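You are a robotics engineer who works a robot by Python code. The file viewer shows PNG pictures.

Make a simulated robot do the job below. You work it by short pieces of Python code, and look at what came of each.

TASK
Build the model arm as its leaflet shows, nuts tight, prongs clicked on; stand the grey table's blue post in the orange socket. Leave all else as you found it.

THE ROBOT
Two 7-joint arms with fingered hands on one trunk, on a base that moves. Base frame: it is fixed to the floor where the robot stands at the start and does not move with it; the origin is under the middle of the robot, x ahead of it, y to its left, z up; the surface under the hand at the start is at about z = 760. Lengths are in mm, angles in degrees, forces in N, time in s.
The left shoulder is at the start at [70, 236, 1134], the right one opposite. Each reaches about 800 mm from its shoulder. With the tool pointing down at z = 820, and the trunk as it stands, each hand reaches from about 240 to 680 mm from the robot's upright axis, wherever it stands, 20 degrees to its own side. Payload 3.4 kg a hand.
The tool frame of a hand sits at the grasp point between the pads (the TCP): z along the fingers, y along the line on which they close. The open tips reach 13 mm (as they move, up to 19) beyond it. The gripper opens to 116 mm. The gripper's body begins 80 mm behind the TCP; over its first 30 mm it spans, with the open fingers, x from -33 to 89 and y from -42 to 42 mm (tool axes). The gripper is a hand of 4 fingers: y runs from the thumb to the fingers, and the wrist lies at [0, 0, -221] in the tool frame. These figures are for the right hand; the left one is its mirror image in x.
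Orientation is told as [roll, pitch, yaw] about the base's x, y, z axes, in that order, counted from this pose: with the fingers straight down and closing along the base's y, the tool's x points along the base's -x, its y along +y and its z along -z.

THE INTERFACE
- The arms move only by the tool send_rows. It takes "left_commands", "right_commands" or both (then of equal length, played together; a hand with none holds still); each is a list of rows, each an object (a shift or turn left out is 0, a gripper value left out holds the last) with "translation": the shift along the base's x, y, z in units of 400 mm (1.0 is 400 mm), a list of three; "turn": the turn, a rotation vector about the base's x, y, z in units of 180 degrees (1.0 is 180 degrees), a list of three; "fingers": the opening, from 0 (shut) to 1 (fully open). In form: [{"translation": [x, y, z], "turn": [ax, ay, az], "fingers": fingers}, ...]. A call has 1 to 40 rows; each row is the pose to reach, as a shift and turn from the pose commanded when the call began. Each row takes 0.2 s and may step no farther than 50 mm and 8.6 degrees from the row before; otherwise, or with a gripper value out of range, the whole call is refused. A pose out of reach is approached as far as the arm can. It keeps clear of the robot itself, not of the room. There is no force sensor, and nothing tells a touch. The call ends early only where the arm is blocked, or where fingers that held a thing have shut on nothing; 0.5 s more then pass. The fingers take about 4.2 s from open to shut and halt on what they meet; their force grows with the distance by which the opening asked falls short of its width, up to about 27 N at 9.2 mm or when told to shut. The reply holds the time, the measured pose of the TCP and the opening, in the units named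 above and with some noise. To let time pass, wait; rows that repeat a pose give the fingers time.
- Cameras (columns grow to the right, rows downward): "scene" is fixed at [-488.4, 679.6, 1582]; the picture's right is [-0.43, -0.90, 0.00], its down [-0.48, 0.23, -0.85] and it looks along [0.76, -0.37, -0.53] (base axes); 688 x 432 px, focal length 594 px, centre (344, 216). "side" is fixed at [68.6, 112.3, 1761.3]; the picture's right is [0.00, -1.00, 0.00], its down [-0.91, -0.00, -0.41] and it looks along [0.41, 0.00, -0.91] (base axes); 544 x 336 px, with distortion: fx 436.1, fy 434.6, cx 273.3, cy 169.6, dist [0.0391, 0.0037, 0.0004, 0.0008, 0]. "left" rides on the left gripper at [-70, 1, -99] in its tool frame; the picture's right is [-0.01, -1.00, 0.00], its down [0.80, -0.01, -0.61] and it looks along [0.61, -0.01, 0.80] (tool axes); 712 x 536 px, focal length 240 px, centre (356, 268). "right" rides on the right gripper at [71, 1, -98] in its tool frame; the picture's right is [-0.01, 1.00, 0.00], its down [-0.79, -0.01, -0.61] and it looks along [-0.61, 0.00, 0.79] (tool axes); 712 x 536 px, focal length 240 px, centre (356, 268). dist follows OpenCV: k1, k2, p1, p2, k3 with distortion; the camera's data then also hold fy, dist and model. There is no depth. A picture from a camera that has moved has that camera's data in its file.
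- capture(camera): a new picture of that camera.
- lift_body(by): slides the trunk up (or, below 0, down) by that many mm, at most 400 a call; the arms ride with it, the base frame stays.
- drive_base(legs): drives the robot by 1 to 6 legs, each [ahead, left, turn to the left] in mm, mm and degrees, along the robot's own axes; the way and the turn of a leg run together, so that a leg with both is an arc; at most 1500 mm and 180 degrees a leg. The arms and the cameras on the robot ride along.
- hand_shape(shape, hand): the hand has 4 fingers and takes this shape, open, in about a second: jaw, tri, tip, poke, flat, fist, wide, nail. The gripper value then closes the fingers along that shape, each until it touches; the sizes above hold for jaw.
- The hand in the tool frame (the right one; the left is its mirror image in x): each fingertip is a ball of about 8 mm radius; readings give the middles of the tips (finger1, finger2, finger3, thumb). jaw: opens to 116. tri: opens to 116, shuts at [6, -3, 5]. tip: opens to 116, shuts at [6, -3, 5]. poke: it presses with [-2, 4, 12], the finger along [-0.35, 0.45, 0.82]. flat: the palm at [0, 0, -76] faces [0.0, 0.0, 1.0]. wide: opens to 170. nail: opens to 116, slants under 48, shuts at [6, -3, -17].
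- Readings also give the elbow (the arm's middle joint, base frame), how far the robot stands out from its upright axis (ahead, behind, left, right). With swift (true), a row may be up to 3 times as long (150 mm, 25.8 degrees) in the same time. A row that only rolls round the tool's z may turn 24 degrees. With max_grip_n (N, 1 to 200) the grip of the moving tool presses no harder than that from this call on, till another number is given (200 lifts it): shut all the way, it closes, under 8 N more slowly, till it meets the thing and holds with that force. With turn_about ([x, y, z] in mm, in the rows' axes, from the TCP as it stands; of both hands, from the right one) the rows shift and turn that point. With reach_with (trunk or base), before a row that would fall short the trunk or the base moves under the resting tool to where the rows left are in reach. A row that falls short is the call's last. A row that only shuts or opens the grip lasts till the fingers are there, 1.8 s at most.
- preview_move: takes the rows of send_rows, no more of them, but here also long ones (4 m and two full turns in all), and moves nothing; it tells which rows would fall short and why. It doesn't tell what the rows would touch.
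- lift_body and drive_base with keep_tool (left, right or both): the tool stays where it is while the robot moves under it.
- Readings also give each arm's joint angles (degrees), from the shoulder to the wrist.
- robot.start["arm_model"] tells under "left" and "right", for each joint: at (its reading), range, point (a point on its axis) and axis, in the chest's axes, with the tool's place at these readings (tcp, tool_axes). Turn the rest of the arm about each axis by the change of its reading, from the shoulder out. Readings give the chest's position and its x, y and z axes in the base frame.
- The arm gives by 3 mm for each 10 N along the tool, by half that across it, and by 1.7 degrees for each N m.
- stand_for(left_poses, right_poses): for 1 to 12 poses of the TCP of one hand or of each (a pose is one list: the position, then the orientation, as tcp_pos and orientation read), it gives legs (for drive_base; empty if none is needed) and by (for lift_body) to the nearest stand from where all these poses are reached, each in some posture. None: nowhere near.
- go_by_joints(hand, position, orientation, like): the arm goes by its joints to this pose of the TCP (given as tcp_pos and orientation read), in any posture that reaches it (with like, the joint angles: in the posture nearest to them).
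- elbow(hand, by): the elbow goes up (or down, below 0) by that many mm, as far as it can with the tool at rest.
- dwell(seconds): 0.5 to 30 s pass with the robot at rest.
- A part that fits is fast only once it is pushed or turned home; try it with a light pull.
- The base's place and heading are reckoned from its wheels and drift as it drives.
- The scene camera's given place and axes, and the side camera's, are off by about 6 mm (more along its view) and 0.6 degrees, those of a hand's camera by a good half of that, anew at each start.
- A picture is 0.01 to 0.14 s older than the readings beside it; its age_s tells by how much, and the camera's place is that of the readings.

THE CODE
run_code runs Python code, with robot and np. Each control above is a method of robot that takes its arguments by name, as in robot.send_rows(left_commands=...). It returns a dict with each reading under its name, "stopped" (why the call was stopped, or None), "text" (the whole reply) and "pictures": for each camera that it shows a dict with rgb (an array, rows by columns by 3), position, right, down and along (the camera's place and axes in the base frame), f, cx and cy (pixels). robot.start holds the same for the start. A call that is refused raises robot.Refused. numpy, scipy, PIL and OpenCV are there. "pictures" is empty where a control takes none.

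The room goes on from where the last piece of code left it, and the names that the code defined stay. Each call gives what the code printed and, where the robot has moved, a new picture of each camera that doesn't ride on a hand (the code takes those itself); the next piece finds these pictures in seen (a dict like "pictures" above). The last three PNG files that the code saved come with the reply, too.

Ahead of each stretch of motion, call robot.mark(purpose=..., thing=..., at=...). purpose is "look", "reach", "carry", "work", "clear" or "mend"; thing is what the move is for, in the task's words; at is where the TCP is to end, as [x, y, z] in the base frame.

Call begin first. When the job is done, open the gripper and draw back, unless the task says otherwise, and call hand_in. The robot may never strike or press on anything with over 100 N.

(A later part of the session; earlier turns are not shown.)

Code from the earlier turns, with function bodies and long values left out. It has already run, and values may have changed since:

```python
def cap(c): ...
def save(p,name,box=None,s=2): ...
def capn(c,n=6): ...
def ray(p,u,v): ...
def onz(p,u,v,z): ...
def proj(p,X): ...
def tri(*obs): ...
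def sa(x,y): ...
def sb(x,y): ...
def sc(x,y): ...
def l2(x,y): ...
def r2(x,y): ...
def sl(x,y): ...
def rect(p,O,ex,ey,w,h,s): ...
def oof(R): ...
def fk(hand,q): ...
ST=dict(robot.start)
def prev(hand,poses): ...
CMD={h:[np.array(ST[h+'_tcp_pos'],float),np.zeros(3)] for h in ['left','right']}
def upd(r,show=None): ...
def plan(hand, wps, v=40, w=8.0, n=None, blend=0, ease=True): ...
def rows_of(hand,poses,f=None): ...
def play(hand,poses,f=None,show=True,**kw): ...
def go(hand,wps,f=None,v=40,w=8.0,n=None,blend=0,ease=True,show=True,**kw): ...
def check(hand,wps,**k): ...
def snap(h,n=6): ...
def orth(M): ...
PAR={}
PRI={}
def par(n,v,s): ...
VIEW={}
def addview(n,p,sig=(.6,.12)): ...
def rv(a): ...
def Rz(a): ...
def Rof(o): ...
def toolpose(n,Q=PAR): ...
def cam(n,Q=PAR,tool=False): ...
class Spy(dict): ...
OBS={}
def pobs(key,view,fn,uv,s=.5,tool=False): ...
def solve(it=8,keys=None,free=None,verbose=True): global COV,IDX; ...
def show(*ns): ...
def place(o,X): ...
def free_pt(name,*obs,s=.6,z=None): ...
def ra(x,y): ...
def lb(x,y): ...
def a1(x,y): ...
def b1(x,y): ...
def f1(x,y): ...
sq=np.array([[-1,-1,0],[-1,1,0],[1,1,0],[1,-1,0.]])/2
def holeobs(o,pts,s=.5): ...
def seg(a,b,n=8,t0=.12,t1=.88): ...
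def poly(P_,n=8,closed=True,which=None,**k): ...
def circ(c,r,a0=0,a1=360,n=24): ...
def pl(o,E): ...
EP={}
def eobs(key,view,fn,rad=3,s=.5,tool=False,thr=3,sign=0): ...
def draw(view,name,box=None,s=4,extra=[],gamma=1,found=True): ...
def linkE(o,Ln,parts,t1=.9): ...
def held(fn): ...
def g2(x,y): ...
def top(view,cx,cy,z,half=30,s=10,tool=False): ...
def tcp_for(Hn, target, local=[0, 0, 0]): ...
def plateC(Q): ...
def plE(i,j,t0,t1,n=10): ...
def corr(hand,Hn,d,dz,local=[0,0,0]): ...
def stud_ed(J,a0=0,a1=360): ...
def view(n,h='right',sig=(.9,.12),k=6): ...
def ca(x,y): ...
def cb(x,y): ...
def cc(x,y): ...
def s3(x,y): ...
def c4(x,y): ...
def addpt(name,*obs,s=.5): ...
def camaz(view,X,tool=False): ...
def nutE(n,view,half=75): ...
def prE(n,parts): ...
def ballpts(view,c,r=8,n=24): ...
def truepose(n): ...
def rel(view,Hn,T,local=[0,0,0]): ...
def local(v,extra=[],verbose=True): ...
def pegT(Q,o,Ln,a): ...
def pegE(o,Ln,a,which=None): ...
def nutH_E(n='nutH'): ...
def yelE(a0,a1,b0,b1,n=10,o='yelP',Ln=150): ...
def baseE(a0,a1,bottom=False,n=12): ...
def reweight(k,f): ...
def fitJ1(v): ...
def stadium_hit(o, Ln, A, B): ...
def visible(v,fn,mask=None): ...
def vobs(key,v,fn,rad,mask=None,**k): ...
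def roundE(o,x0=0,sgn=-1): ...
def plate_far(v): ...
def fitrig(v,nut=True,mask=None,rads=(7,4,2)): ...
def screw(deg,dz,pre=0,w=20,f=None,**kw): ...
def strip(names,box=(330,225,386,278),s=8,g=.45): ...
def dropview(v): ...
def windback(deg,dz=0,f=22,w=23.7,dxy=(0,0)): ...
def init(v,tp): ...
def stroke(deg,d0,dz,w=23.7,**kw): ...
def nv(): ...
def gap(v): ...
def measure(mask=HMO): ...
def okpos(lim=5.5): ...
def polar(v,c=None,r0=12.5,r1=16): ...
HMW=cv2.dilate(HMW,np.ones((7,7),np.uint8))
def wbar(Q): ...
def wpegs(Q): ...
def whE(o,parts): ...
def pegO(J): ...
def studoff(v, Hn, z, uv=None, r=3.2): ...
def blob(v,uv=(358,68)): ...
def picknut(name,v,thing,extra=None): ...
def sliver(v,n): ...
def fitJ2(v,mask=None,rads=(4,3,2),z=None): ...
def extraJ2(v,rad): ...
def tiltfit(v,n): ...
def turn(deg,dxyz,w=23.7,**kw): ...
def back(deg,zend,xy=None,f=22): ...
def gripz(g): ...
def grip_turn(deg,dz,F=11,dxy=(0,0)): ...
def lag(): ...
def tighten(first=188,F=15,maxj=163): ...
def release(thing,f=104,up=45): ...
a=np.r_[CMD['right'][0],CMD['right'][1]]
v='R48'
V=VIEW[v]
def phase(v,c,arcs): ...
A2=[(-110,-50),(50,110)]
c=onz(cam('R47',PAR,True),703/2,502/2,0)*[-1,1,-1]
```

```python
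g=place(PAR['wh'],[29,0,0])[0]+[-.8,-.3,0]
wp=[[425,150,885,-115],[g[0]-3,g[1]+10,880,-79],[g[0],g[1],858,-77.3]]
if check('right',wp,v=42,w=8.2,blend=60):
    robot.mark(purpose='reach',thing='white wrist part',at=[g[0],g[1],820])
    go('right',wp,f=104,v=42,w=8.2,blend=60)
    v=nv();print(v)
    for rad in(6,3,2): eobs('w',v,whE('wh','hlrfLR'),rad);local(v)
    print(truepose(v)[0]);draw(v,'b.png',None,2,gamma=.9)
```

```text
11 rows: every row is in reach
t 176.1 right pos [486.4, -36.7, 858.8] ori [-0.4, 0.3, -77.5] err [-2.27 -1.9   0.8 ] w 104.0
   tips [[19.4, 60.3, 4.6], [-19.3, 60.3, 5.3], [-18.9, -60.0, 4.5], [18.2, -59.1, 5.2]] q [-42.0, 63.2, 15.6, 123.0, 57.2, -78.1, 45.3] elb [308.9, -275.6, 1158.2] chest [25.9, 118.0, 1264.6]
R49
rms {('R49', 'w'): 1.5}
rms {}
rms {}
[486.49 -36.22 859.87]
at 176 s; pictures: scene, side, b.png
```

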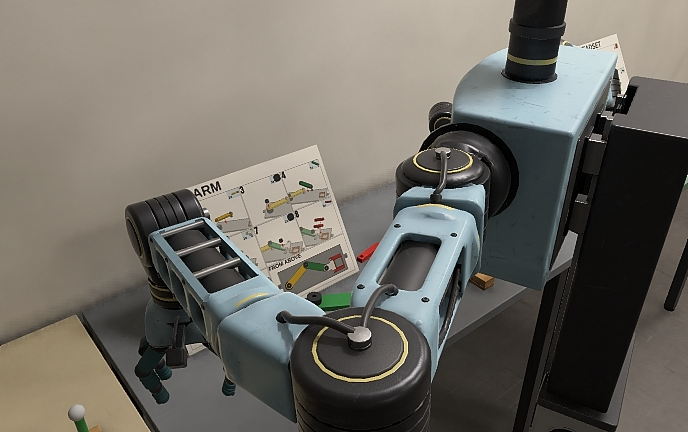

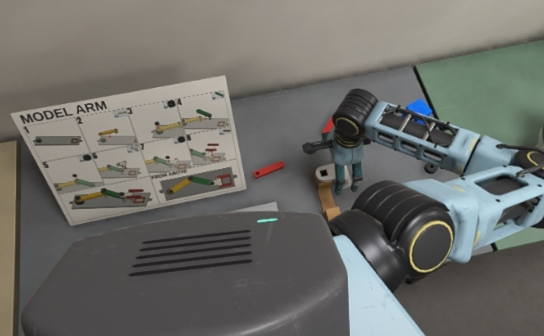

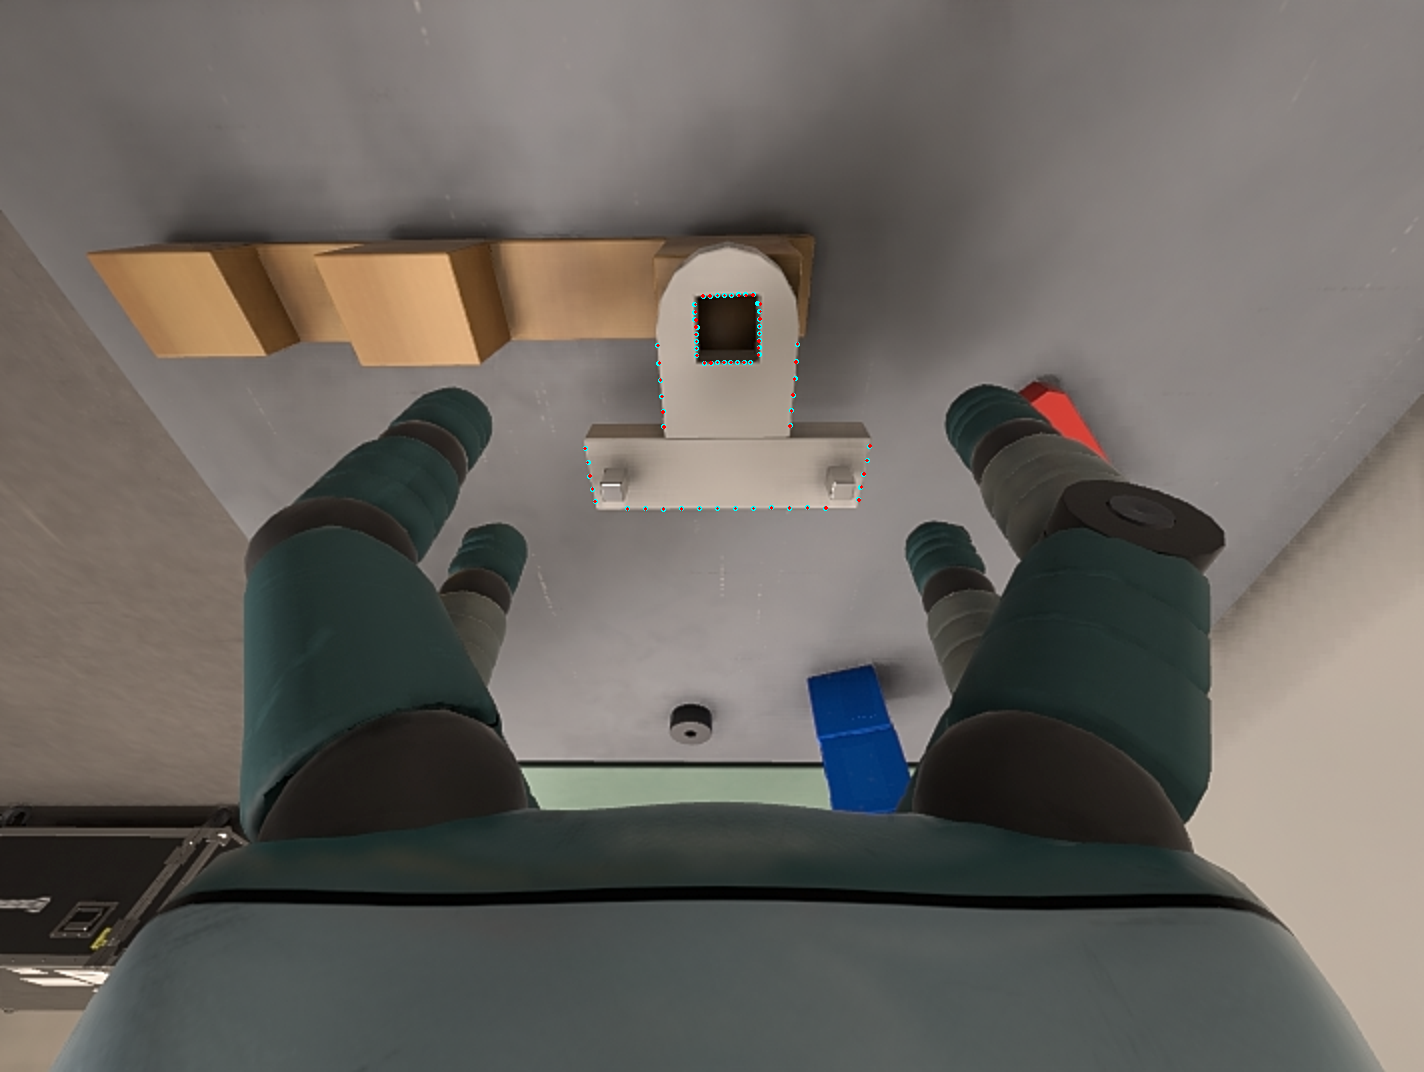

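```python
CMD['right'][1]=np.array([-.3,.22,-77.45])
g=place(PAR['wh'],[29,0,-.5])[0];t=CMD['right'][0]+g-truepose('R49')[0];print(t)
robot.mark(purpose='reach',thing='white wrist part',at=t.tolist())
ps=plan('right',[[t[0],t[1],840,-77.3],[t[0],t[1],t[2],-77.3]],v=14,blend=8)
r=play('right',ps)
v=nv()
for rad in(6,3,2): eobs('w',v,whE('wh','hlrf'),rad);local(v)
d=g-truepose(v)[0];print(d)
if np.linalg.norm(d)<3:
    t=np.r_[CMD['right'][0]+d,CMD['right'][1]]
    r=play('right',np.array([t,t,t,t]),[None,20,20,20],max_grip_n=14)
    v=nv();print(v)
draw(v,'a.png',None,2,gamma=.9)
```

```text
[491.65 -33.09 819.08]
t 177.5 right pos [492.0, -35.7, 818.9] ori [0.0, 0.1, -77.1] err [ 0.35 -2.61 -0.18] w 104.0
   tips [[19.4, 60.3, 4.6], [-19.3, 60.3, 5.3], [-18.9, -60.0, 4.5], [18.2, -59.1, 5.2]] q [-34.0, 62.7, 3.5, 116.3, 53.6, -73.0, 44.4] elb [318.3, -263.1, 1144.8] chest [25.9, 118.0, 1264.6]
rms {}
rms {}
rms {}
[-2.56 -0.49  1.55]
at 177 s; pictures: scene, side, a.png
```

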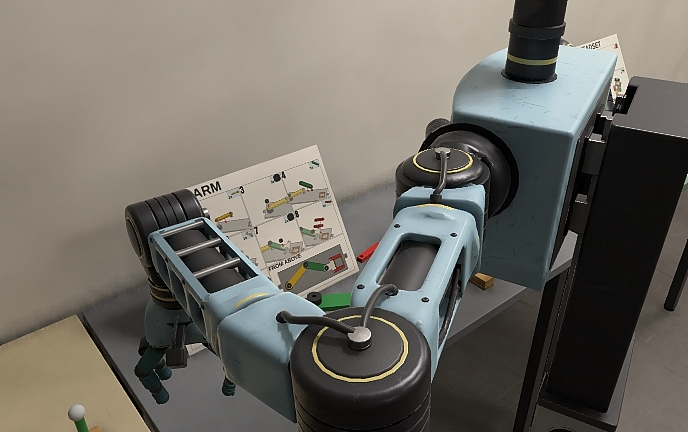

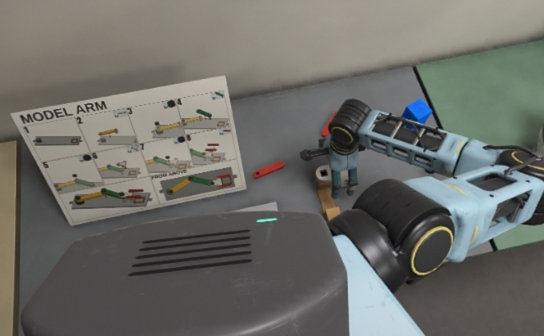

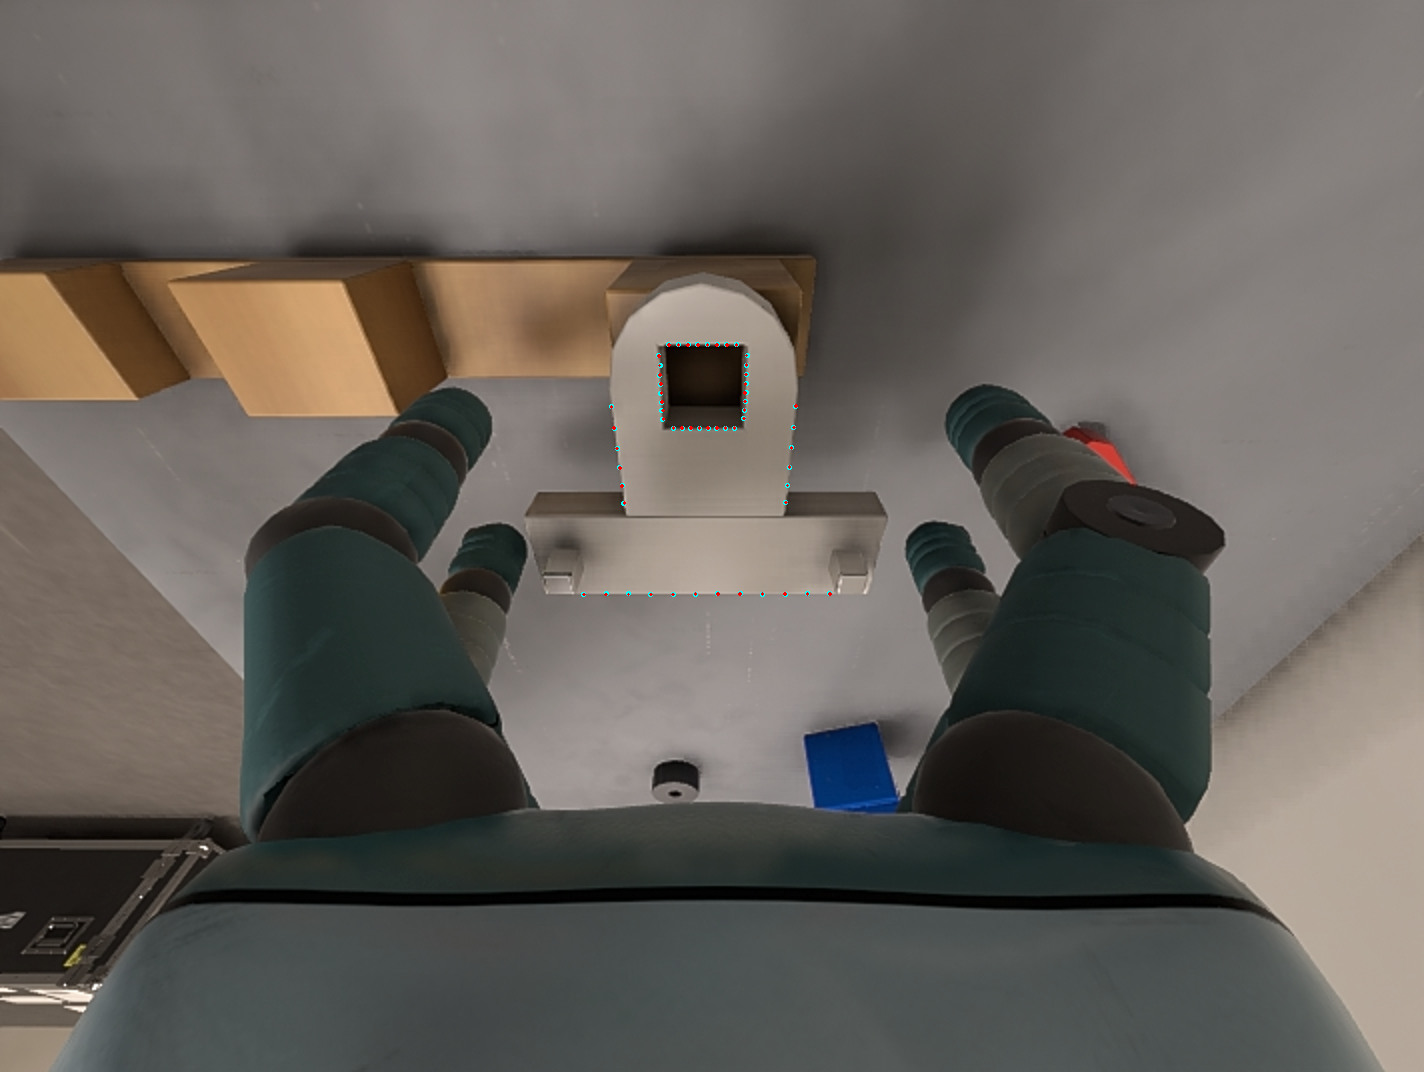

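```python
t=np.r_[CMD['right'][0]+d*.85,CMD['right'][1]]
r=play('right',np.array([t,t]),[None,20],max_grip_n=14)
v=nv();print(v);draw(v,'a.png',None,2,gamma=.9)
```

```text
t 179.4 right pos [489.1, -35.5, 818.4] ori [0.0, 0.1, -77.1] err [-0.37 -2.   -2.  ] w 51.4
   tips [[19.3, 25.3, 4.6], [-18.7, 49.1, 5.2], [-19.4, -48.7, 5.3], [18.0, -23.7, 3.8]] q [-34.9, 62.7, 4.2, 117.0, 53.5, -73.0, 44.8] elb [316.4, -266.5, 1145.9] chest [26.0, 118.0, 1264.6]
R51
at 179 s; pictures: scene, side, a.png
```

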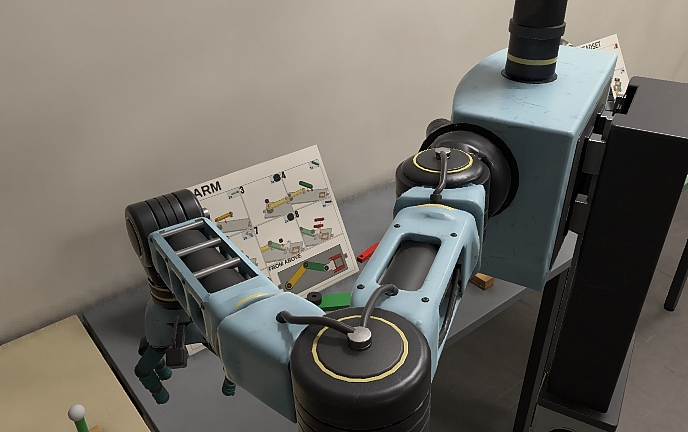

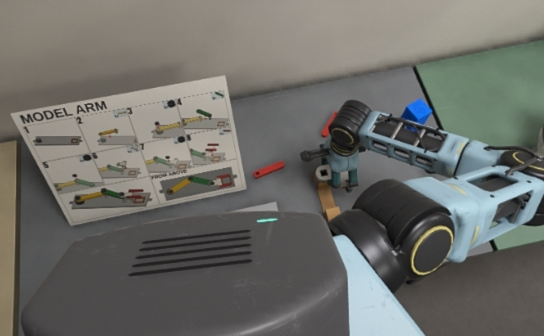

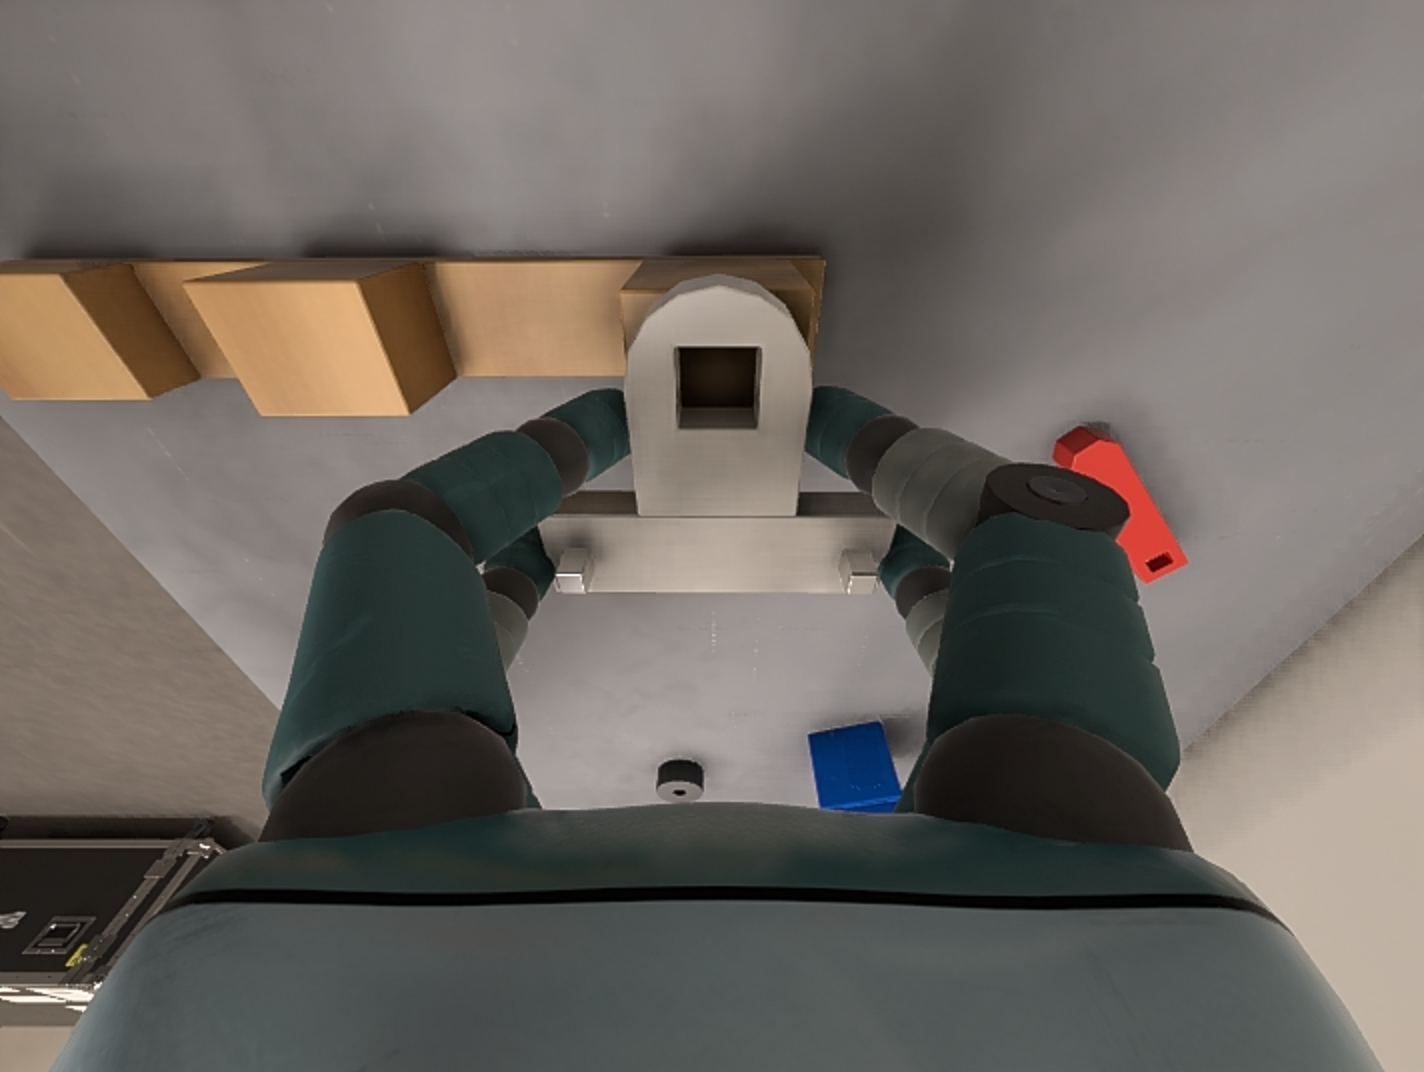

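```python
par('whH',[-29,0,1.5,0,0,0],[2,2,1.2,1.5,.5,.5])
for rad in(4,2): eobs('wH',v,held(lambda Q:np.concatenate([whE('whH','hf')(Q),roundE('whH')(Q)[[0,1,2,-3,-2,-1]]])),rad,tool=True);solve(keys=[(v,'wH')],free=['whH'])
show('whH');VW=v
J3=np.array([314.5,214.5,818.5,-78.5])
t=tcp_for('whH',J3+[0,0,12+40,0])+[-2,0,0,0];t[:2]+=28*np.array([.2,-.98]);print(t)
p=CMD['right'][0]
wp=[[p[0],p[1],890,-77.3],[400,70,888,-78],t]
if check('right',wp,blend=18,v=38):
    robot.mark(purpose='carry',thing='white wrist part',at=[319,186,829])
    go('right',wp,blend=18,v=38)
    v=nv();print(v);draw(v,'a.png',None,2,gamma=.8,extra=[(linkE('grnR','Lg','lr')(PAR)[:,0],False),(pegE('grnR','Lg','ag')(PAR)[:,0],False),(poly(plateC(PAR)[[0,1,3,2]],21,t0=0,t1=1)[:,0],False)])
```

```text
rms {}
rms {}
whH [-28.66   0.41   1.77  -0.47   0.1    0.86] +- [0.11 0.05 0.29 0.39 0.4  0.22]
[323.64 158.94 868.73 -78.03]
10 rows: every row is in reach
t 182.5 right pos [322.6, 157.1, 870.6] ori [-0.2, 0.1, -78.0] err [-1.04 -1.84  1.87] w 51.4
   tips [[19.3, 25.3, 4.6], [-18.7, 49.1, 5.2], [-19.4, -48.7, 5.3], [18.0, -23.7, 3.8]] q [1.1, 36.3, -43.4, 134.0, 27.5, -106.0, 80.1] elb [321.3, -144.8, 1030.6] chest [24.8, 118.7, 1264.1]
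R52
at 182 s; pictures: scene, side, a.png
```

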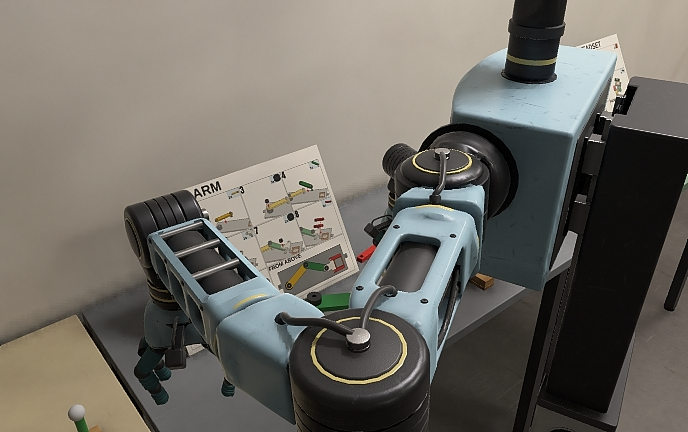

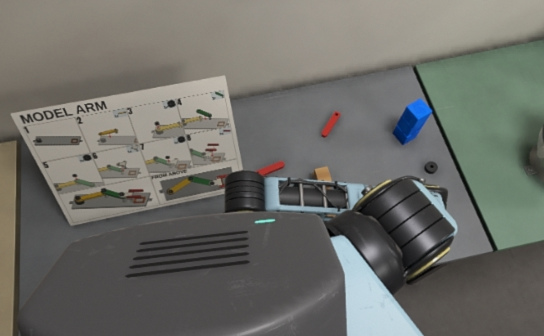

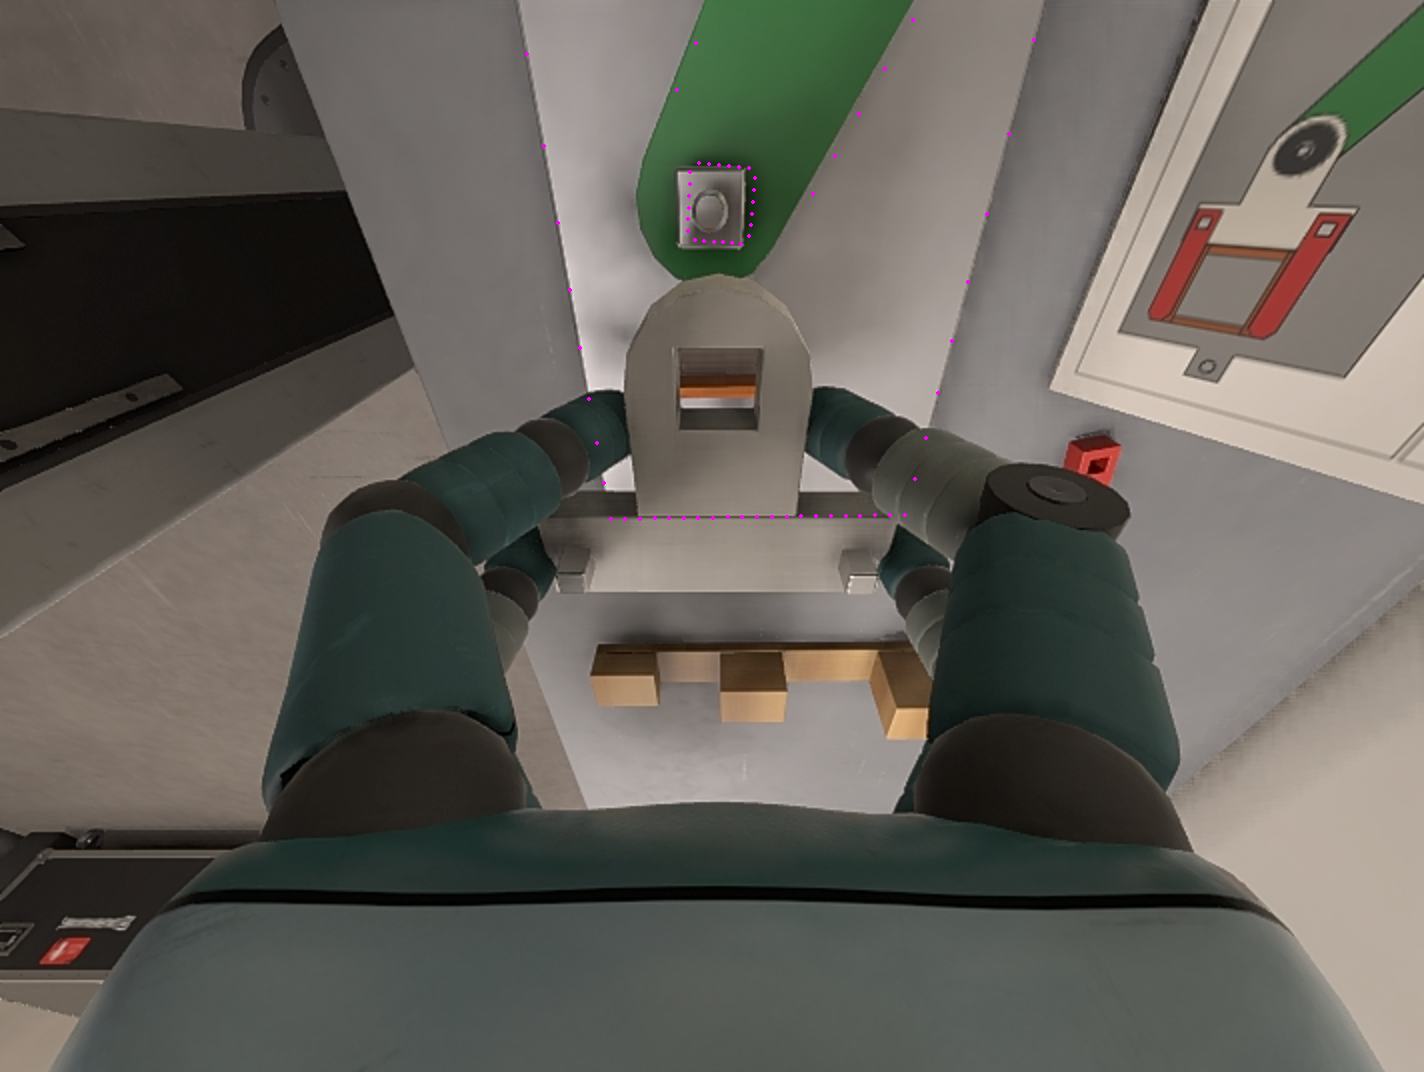

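```python
v='R52';V=VIEW[v]
par('J3',[312,214.5,818.8,-78.5],[4,4,.8,3]);par('grnS',[354.5,337.5,818.8,-109],[2,2,.8,2])
pobs('st',v,lambda Q:place(Q['J3'],[0,0,Q['studh'][0]]),[710/2,212/2],.5)
OBS[(v,'j')]=lambda Q:(place(Q['grnS'],[130,0,0])[0]-Q['J3'][:3])/.2
eobs('p1',v,plE(3,1,.56,.78),3,s=.7);eobs('p2',v,plE(2,0,.56,.8),3,s=.7);local(v,['J3','grnS'])
for rad in(3,1.5):
    eobs('g',v,yelE(.75,.98,.75,.98,8,'grnS',130),rad);eobs('peg',v,pegO('J3'),rad);eobs('stud',v,stud_ed('J3'),1.5);local(v,['J3','grnS'])
show('J3','grnS');print(truepose(v)[0])
def inplate(X): return (np.atleast_2d(X)[:,:3]-PAR['plate'][:3])@Rz(PAR['plate'][3])
so=np.mean([PAR['so%d'%i] for i in range(4)],0)
print(PAR['plate'],inplate(PAR['J1']),inplate(PAR['J3']),inplate(so))
draw(v,'a.png',(305,60,405,150),10,gamma=.7)
for rad in(2,1.5): eobs('wH',v,held(lambda Q:np.concatenate([whE('whH','hf')(Q),roundE('whH')(Q)[[0,1,2,-3,-2,-1]]])),rad,tool=True);solve(keys=[(v,'wH')],free=['whH'])
show('whH');print(rel(v,'whH','J3',[0,0,-12]))
```

```text
rms {}
rms {('R52', 'peg'): 2.1}
rms {}
J3 [311.42 213.95 819.12 -77.92] +- [0.27 0.79 0.39 0.64]
grnS [ 352.97  337.14  819.11 -108.7 ] +- [0.65 0.82 0.38 0.32]
[324.09 158.78 870.84]
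[314.45 293.9  769.15 -77.47] [[-169.47  -15.07   25.46]] [[ 77.39 -20.29  49.97]] [[165.7  -16.66  15.09]]
rms {}
rms {}
whH [-28.4    0.5    1.68  -0.45  -0.05   1.14] +- [0.11 0.05 0.31 0.41 0.41 0.22]
[ -7.23  27.03 -41.44   0.67]
at 182 s; pictures: a.png
```

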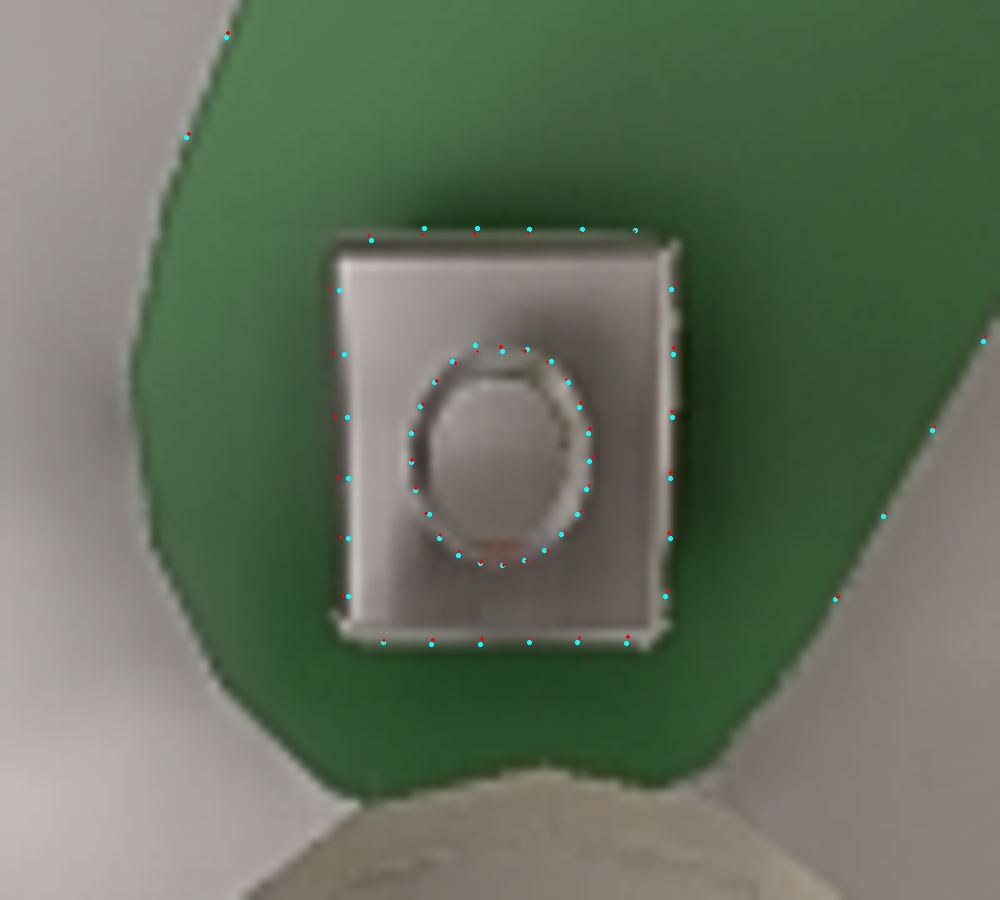

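```python
d=rel('R52','whH','J3',[0,0,-12]);d[3]=1.0
t=corr('right','whH',d,d[2]+14.5,[0,0,-12])
ps=plan('right',[t+[0,0,15,0,0,0],t+[0,0,.6,0,0,0]],v=11,blend=6)
play('right',np.vstack([ps,t]))
def fitJ3(v,held_=True):
    for rad in(5,3,1.5):
        eobs('p1',v,plE(3,1,.52,.68),min(rad,3),s=.7);eobs('p2',v,plE(2,0,.52,.7),min(rad,3),s=.7)
        eobs('g',v,yelE(.6,.88,.55,.88,10,'grnS',130),rad)
        if rad<4: eobs('stud',v,stud_ed('J3'),rad,s=.8,thr=2)
        local(v,verbose=rad<2)
    d=rel(v,'whH','J3',[0,0,-12]);print(v,d,truepose(v)[0]);return d
v=nv();d=fitJ3(v);draw(v,'a.png',(300,130,420,240),8,gamma=.7,extra=[(pegO('J3')(PAR)[:,0],False)]);draw(v,'b.png',None,1.5,gamma=.7)
```

```text
t 183.9 right pos [316.7, 184.1, 843.5] ori [0.1, 0.1, -77.0] err [-0.2  -1.97  1.71] w 51.4
   tips [[19.3, 25.3, 4.6], [-18.7, 49.1, 5.2], [-19.4, -48.7, 5.3], [18.0, -23.7, 3.8]] q [3.5, 31.2, -47.9, 126.4, 23.6, -103.0, 79.0] elb [317.7, -119.6, 1019.1] chest [24.8, 118.9, 1264.1]
rms {}
R53 [ -1.34   1.19 -14.53  -0.42] [318.69 184.71 843.92]
at 184 s; pictures: scene, side, a.png, b.png
```

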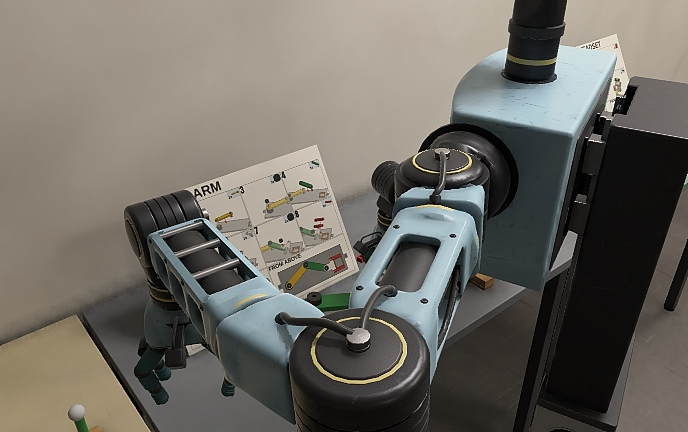

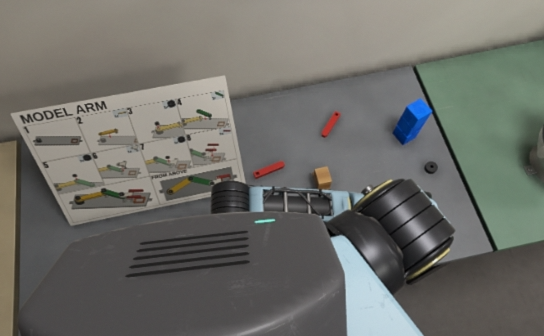

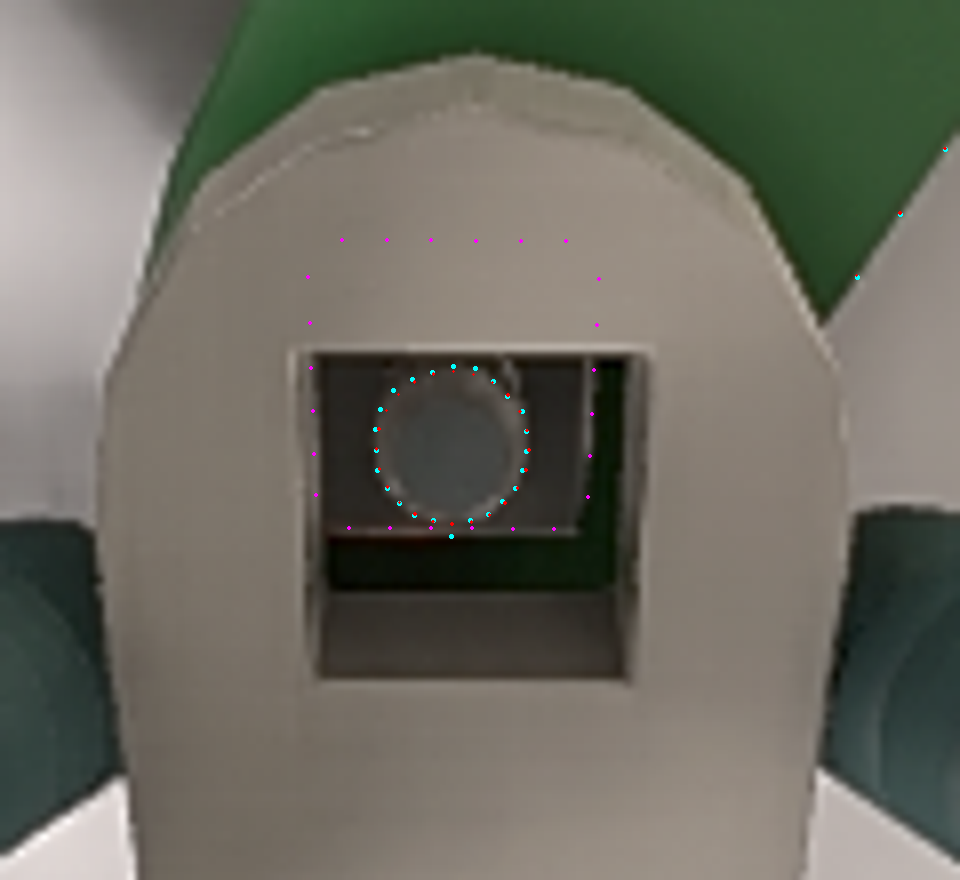

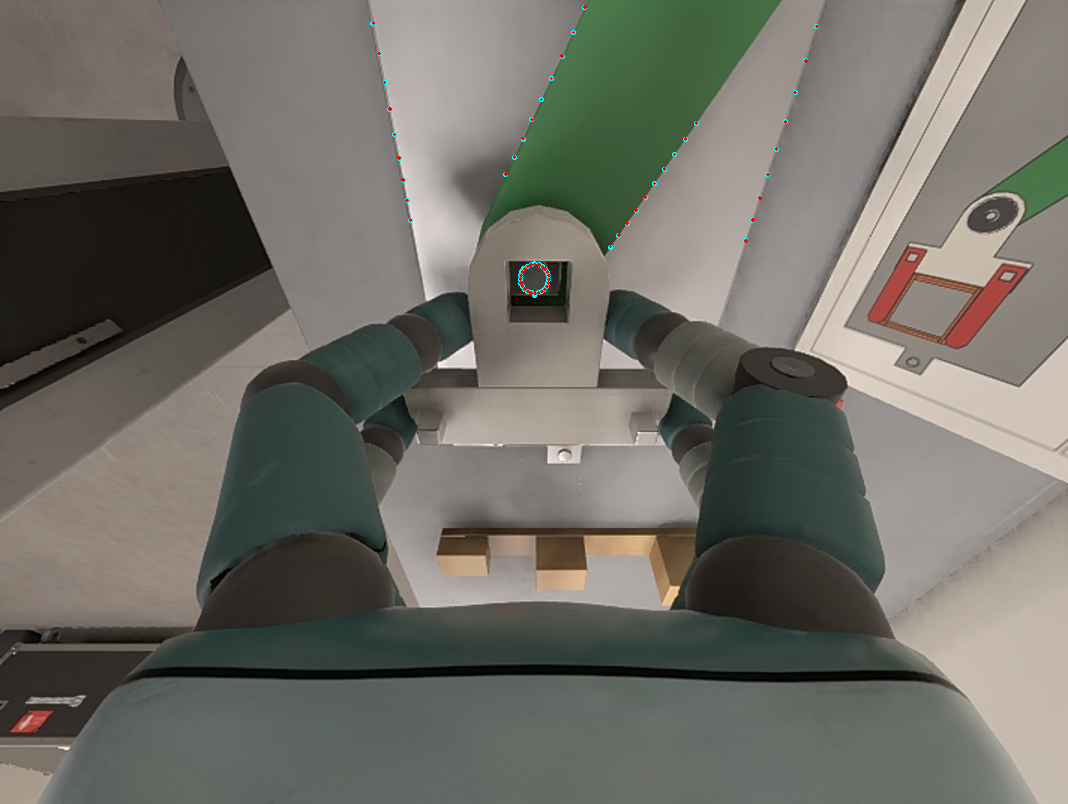

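```python
def fitwH(v):
    for rad in(2,1.5):
        eobs('wH',v,held(lambda Q:np.concatenate([whE('whH','hf')(Q),roundE('whH')(Q)[[0,1,2,-3,-2,-1]],pl(Q['whH'],poly(sq*16.8-[0,0,11.3],which=[2]))])),rad,tool=True);solve(keys=[(v,'wH')],free=['whH'],verbose=False)
    print('whH',PAR['whH'])
fitwH(v);d=rel(v,'whH','J3',[0,0,-12]);print(d);d[3]=0
t=corr('right','whH',d,0)
play('right',np.array([t+[0,0,z,0,0,0] for z in(-1,-1.6,-1.9,-2)]))
v=nv();d=fitJ3(v);draw(v,'a.png',(300,130,420,240),8,gamma=.7,extra=[(pegO('J3')(PAR)[:,0],False)])
```

```text
whH [-28.55   0.44   2.12  -0.61   0.25   0.93]
[ -1.32   1.09 -14.97  -0.26]
t 184.8 right pos [315.3, 184.3, 840.4] ori [0.1, 0.2, -77.0] err [-0.28 -2.87  0.61] w 51.4
   tips [[19.3, 25.3, 4.6], [-18.7, 49.1, 5.2], [-19.4, -48.7, 5.3], [18.0, -23.7, 3.8]] q [3.2, 31.2, -48.2, 126.2, 23.2, -102.6, 79.1] elb [311.8, -120.5, 1019.2] chest [24.8, 118.8, 1264.1]
rms {}
R54 [  0.49   0.81 -12.45  -0.29] [316.91 184.98 841.36]
at 185 s; pictures: scene, side, a.png
```

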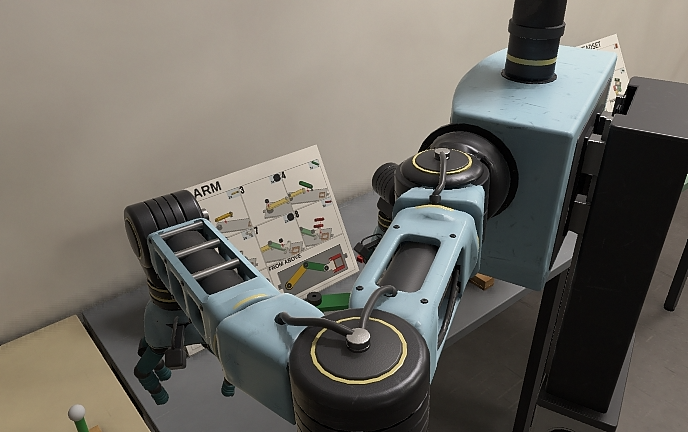

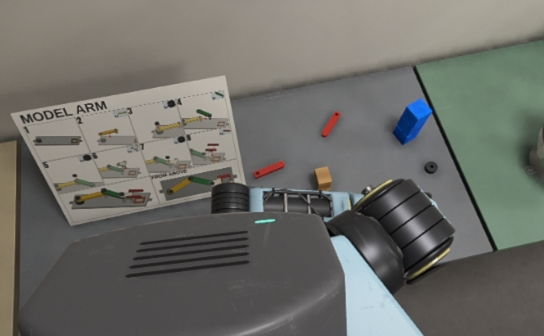

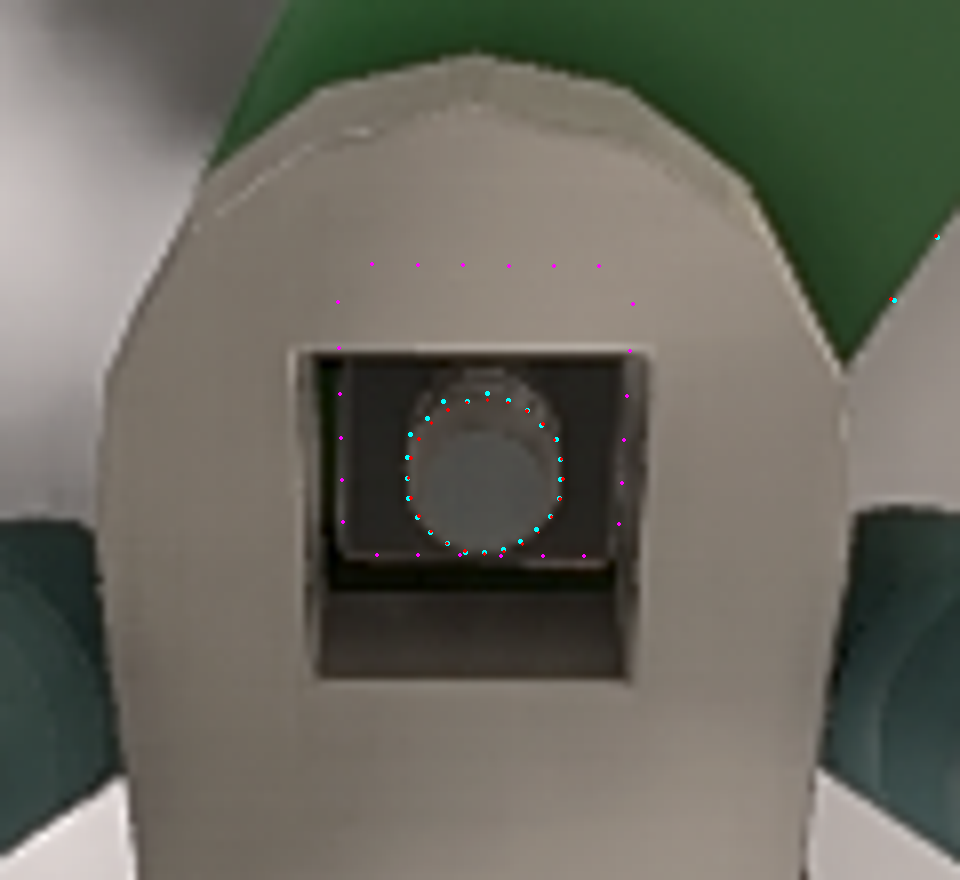

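```python
t=corr('right','whH',np.array([.5,.5,0,-.3]),0)
play('right',np.array([t+[0,0,z,0,0,0] for z in(-.3,-1,-2,-3.2,-4.5,-5)]))
v=nv();fitwH(v);d=fitJ3(v);draw(v,'a.png',(300,130,420,240),8,gamma=.7,extra=[(pegO('J3')(PAR)[:,0],False)])
if d[2]>-9:
    t=np.r_[CMD['right'][0],CMD['right'][1]]
    play('right',np.array([t+[0,0,d[2]*k,0,0,0] for k in(.3,.6,.85,1,1.03)]))
    v=nv();fitwH(v);d=fitJ3(v);draw(v,'b.png',(300,130,420,240),8,gamma=.7,extra=[(pegO('J3')(PAR)[:,0],False)])
```

```text
t 186.2 right pos [316.3, 184.4, 836.6] ori [0.1, 0.2, -77.0] err [ 0.36 -3.23  1.81] w 51.0
   tips [[19.5, 24.1, 4.3], [-18.7, 49.1, 5.2], [-19.4, -48.7, 5.3], [18.0, -23.7, 3.8]] q [3.2, 31.1, -48.3, 125.3, 23.1, -101.8, 78.8] elb [314.3, -118.9, 1019.8] chest [24.7, 118.8, 1264.1]
whH [-28.56   0.24   1.95  -0.49  -0.07   1.2 ]
rms {}
R55 [-0.15  0.28 -8.34 -0.34] [317.78 185.5  837.42]
t 187.3 right pos [315.5, 184.0, 828.9] ori [0.2, 0.2, -77.1] err [-0.44 -3.63  2.7 ] w 51.0
   tips [[19.5, 24.1, 4.3], [-18.7, 49.1, 5.2], [-19.4, -48.7, 5.3], [18.0, -23.7, 3.8]] q [3.0, 31.0, -48.7, 124.1, 22.5, -100.6, 78.6] elb [309.2, -122.2, 1021.1] chest [24.4, 118.5, 1264.2]
whH [-28.81   0.33   2.34  -0.67   0.06   0.81]
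rms {}
R56 [-0.02 -0.24 -1.22 -0.08] [317.53 185.82 829.9 ]
at 187 s; pictures: scene, side, a.png, b.png
```

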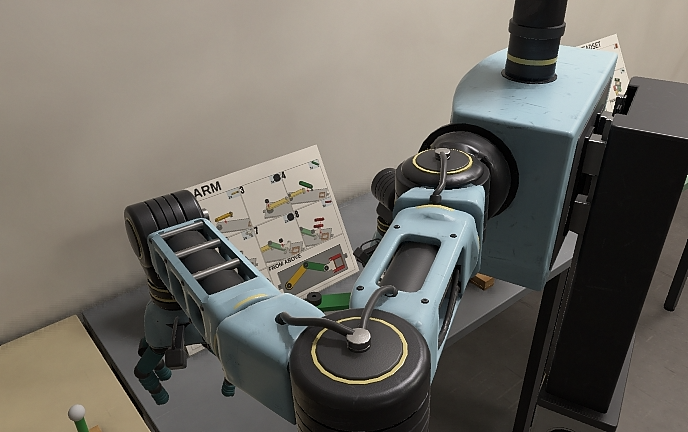

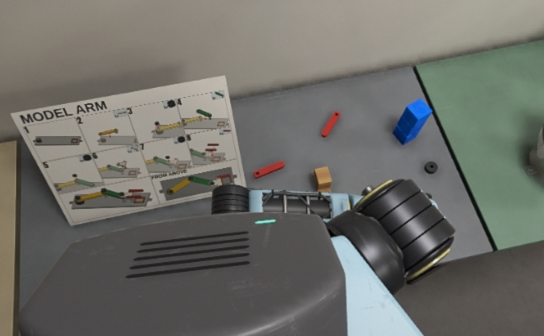

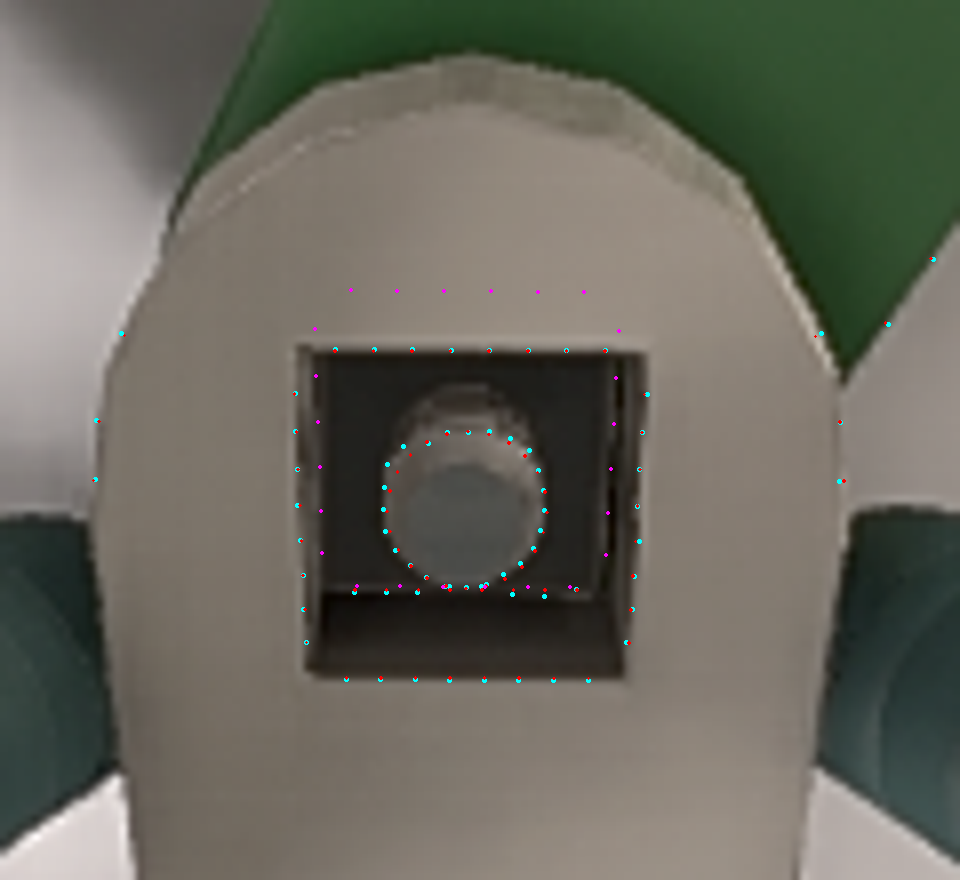

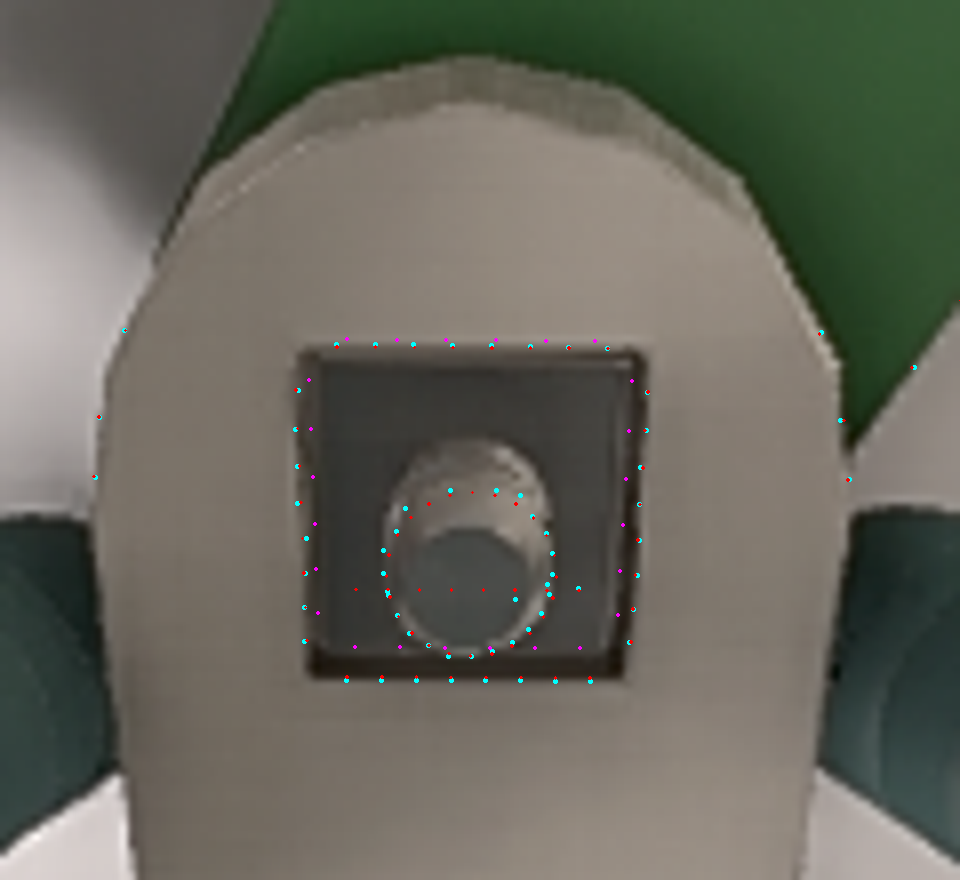

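```python
a=np.r_[CMD['right'][0],CMD['right'][1]]
robot.mark(purpose='clear',thing='white wrist part',at=[a[0],a[1],880])
play('right',np.array([a]),102)
if min(abs(np.array(ST['right_fingertips'])[1:3,1]))>55:
    go('right',[[a[0]+2,a[1]-8,882,a[5]]],v=26)
    v=nv();print(v);VW=v
    draw(v,'a.png',None,2,gamma=.8);draw(v,'b.png',(270,110,450,290),7,gamma=.8)
```

```text
t 188.9 right pos [315.6, 183.9, 827.8] ori [0.0, 0.1, -77.2] err [-0.34 -3.73  1.6 ] w 102.5
   tips [[19.3, 58.9, 4.3], [-18.3, 59.1, 4.9], [-19.5, -58.9, 4.6], [17.9, -59.3, 4.9]] q [2.9, 31.0, -48.8, 123.9, 22.4, -100.3, 78.6] elb [309.2, -122.2, 1021.1] chest [24.8, 118.8, 1264.1]
t 190.2 right pos [317.7, 176.0, 884.1] ori [0.1, 0.1, -77.2] err [-0.24 -3.63  2.1 ] w 102.0
   tips [[19.3, 58.9, 4.3], [-18.3, 59.1, 4.9], [-19.5, -58.9, 4.6], [17.9, -59.3, 4.9]] q [4.2, 31.6, -44.8, 133.5, 26.7, -110.4, 80.1] elb [319.4, -120.7, 1022.9] chest [24.8, 118.8, 1264.1]
R57
at 190 s; pictures: scene, side, a.png, b.png
```

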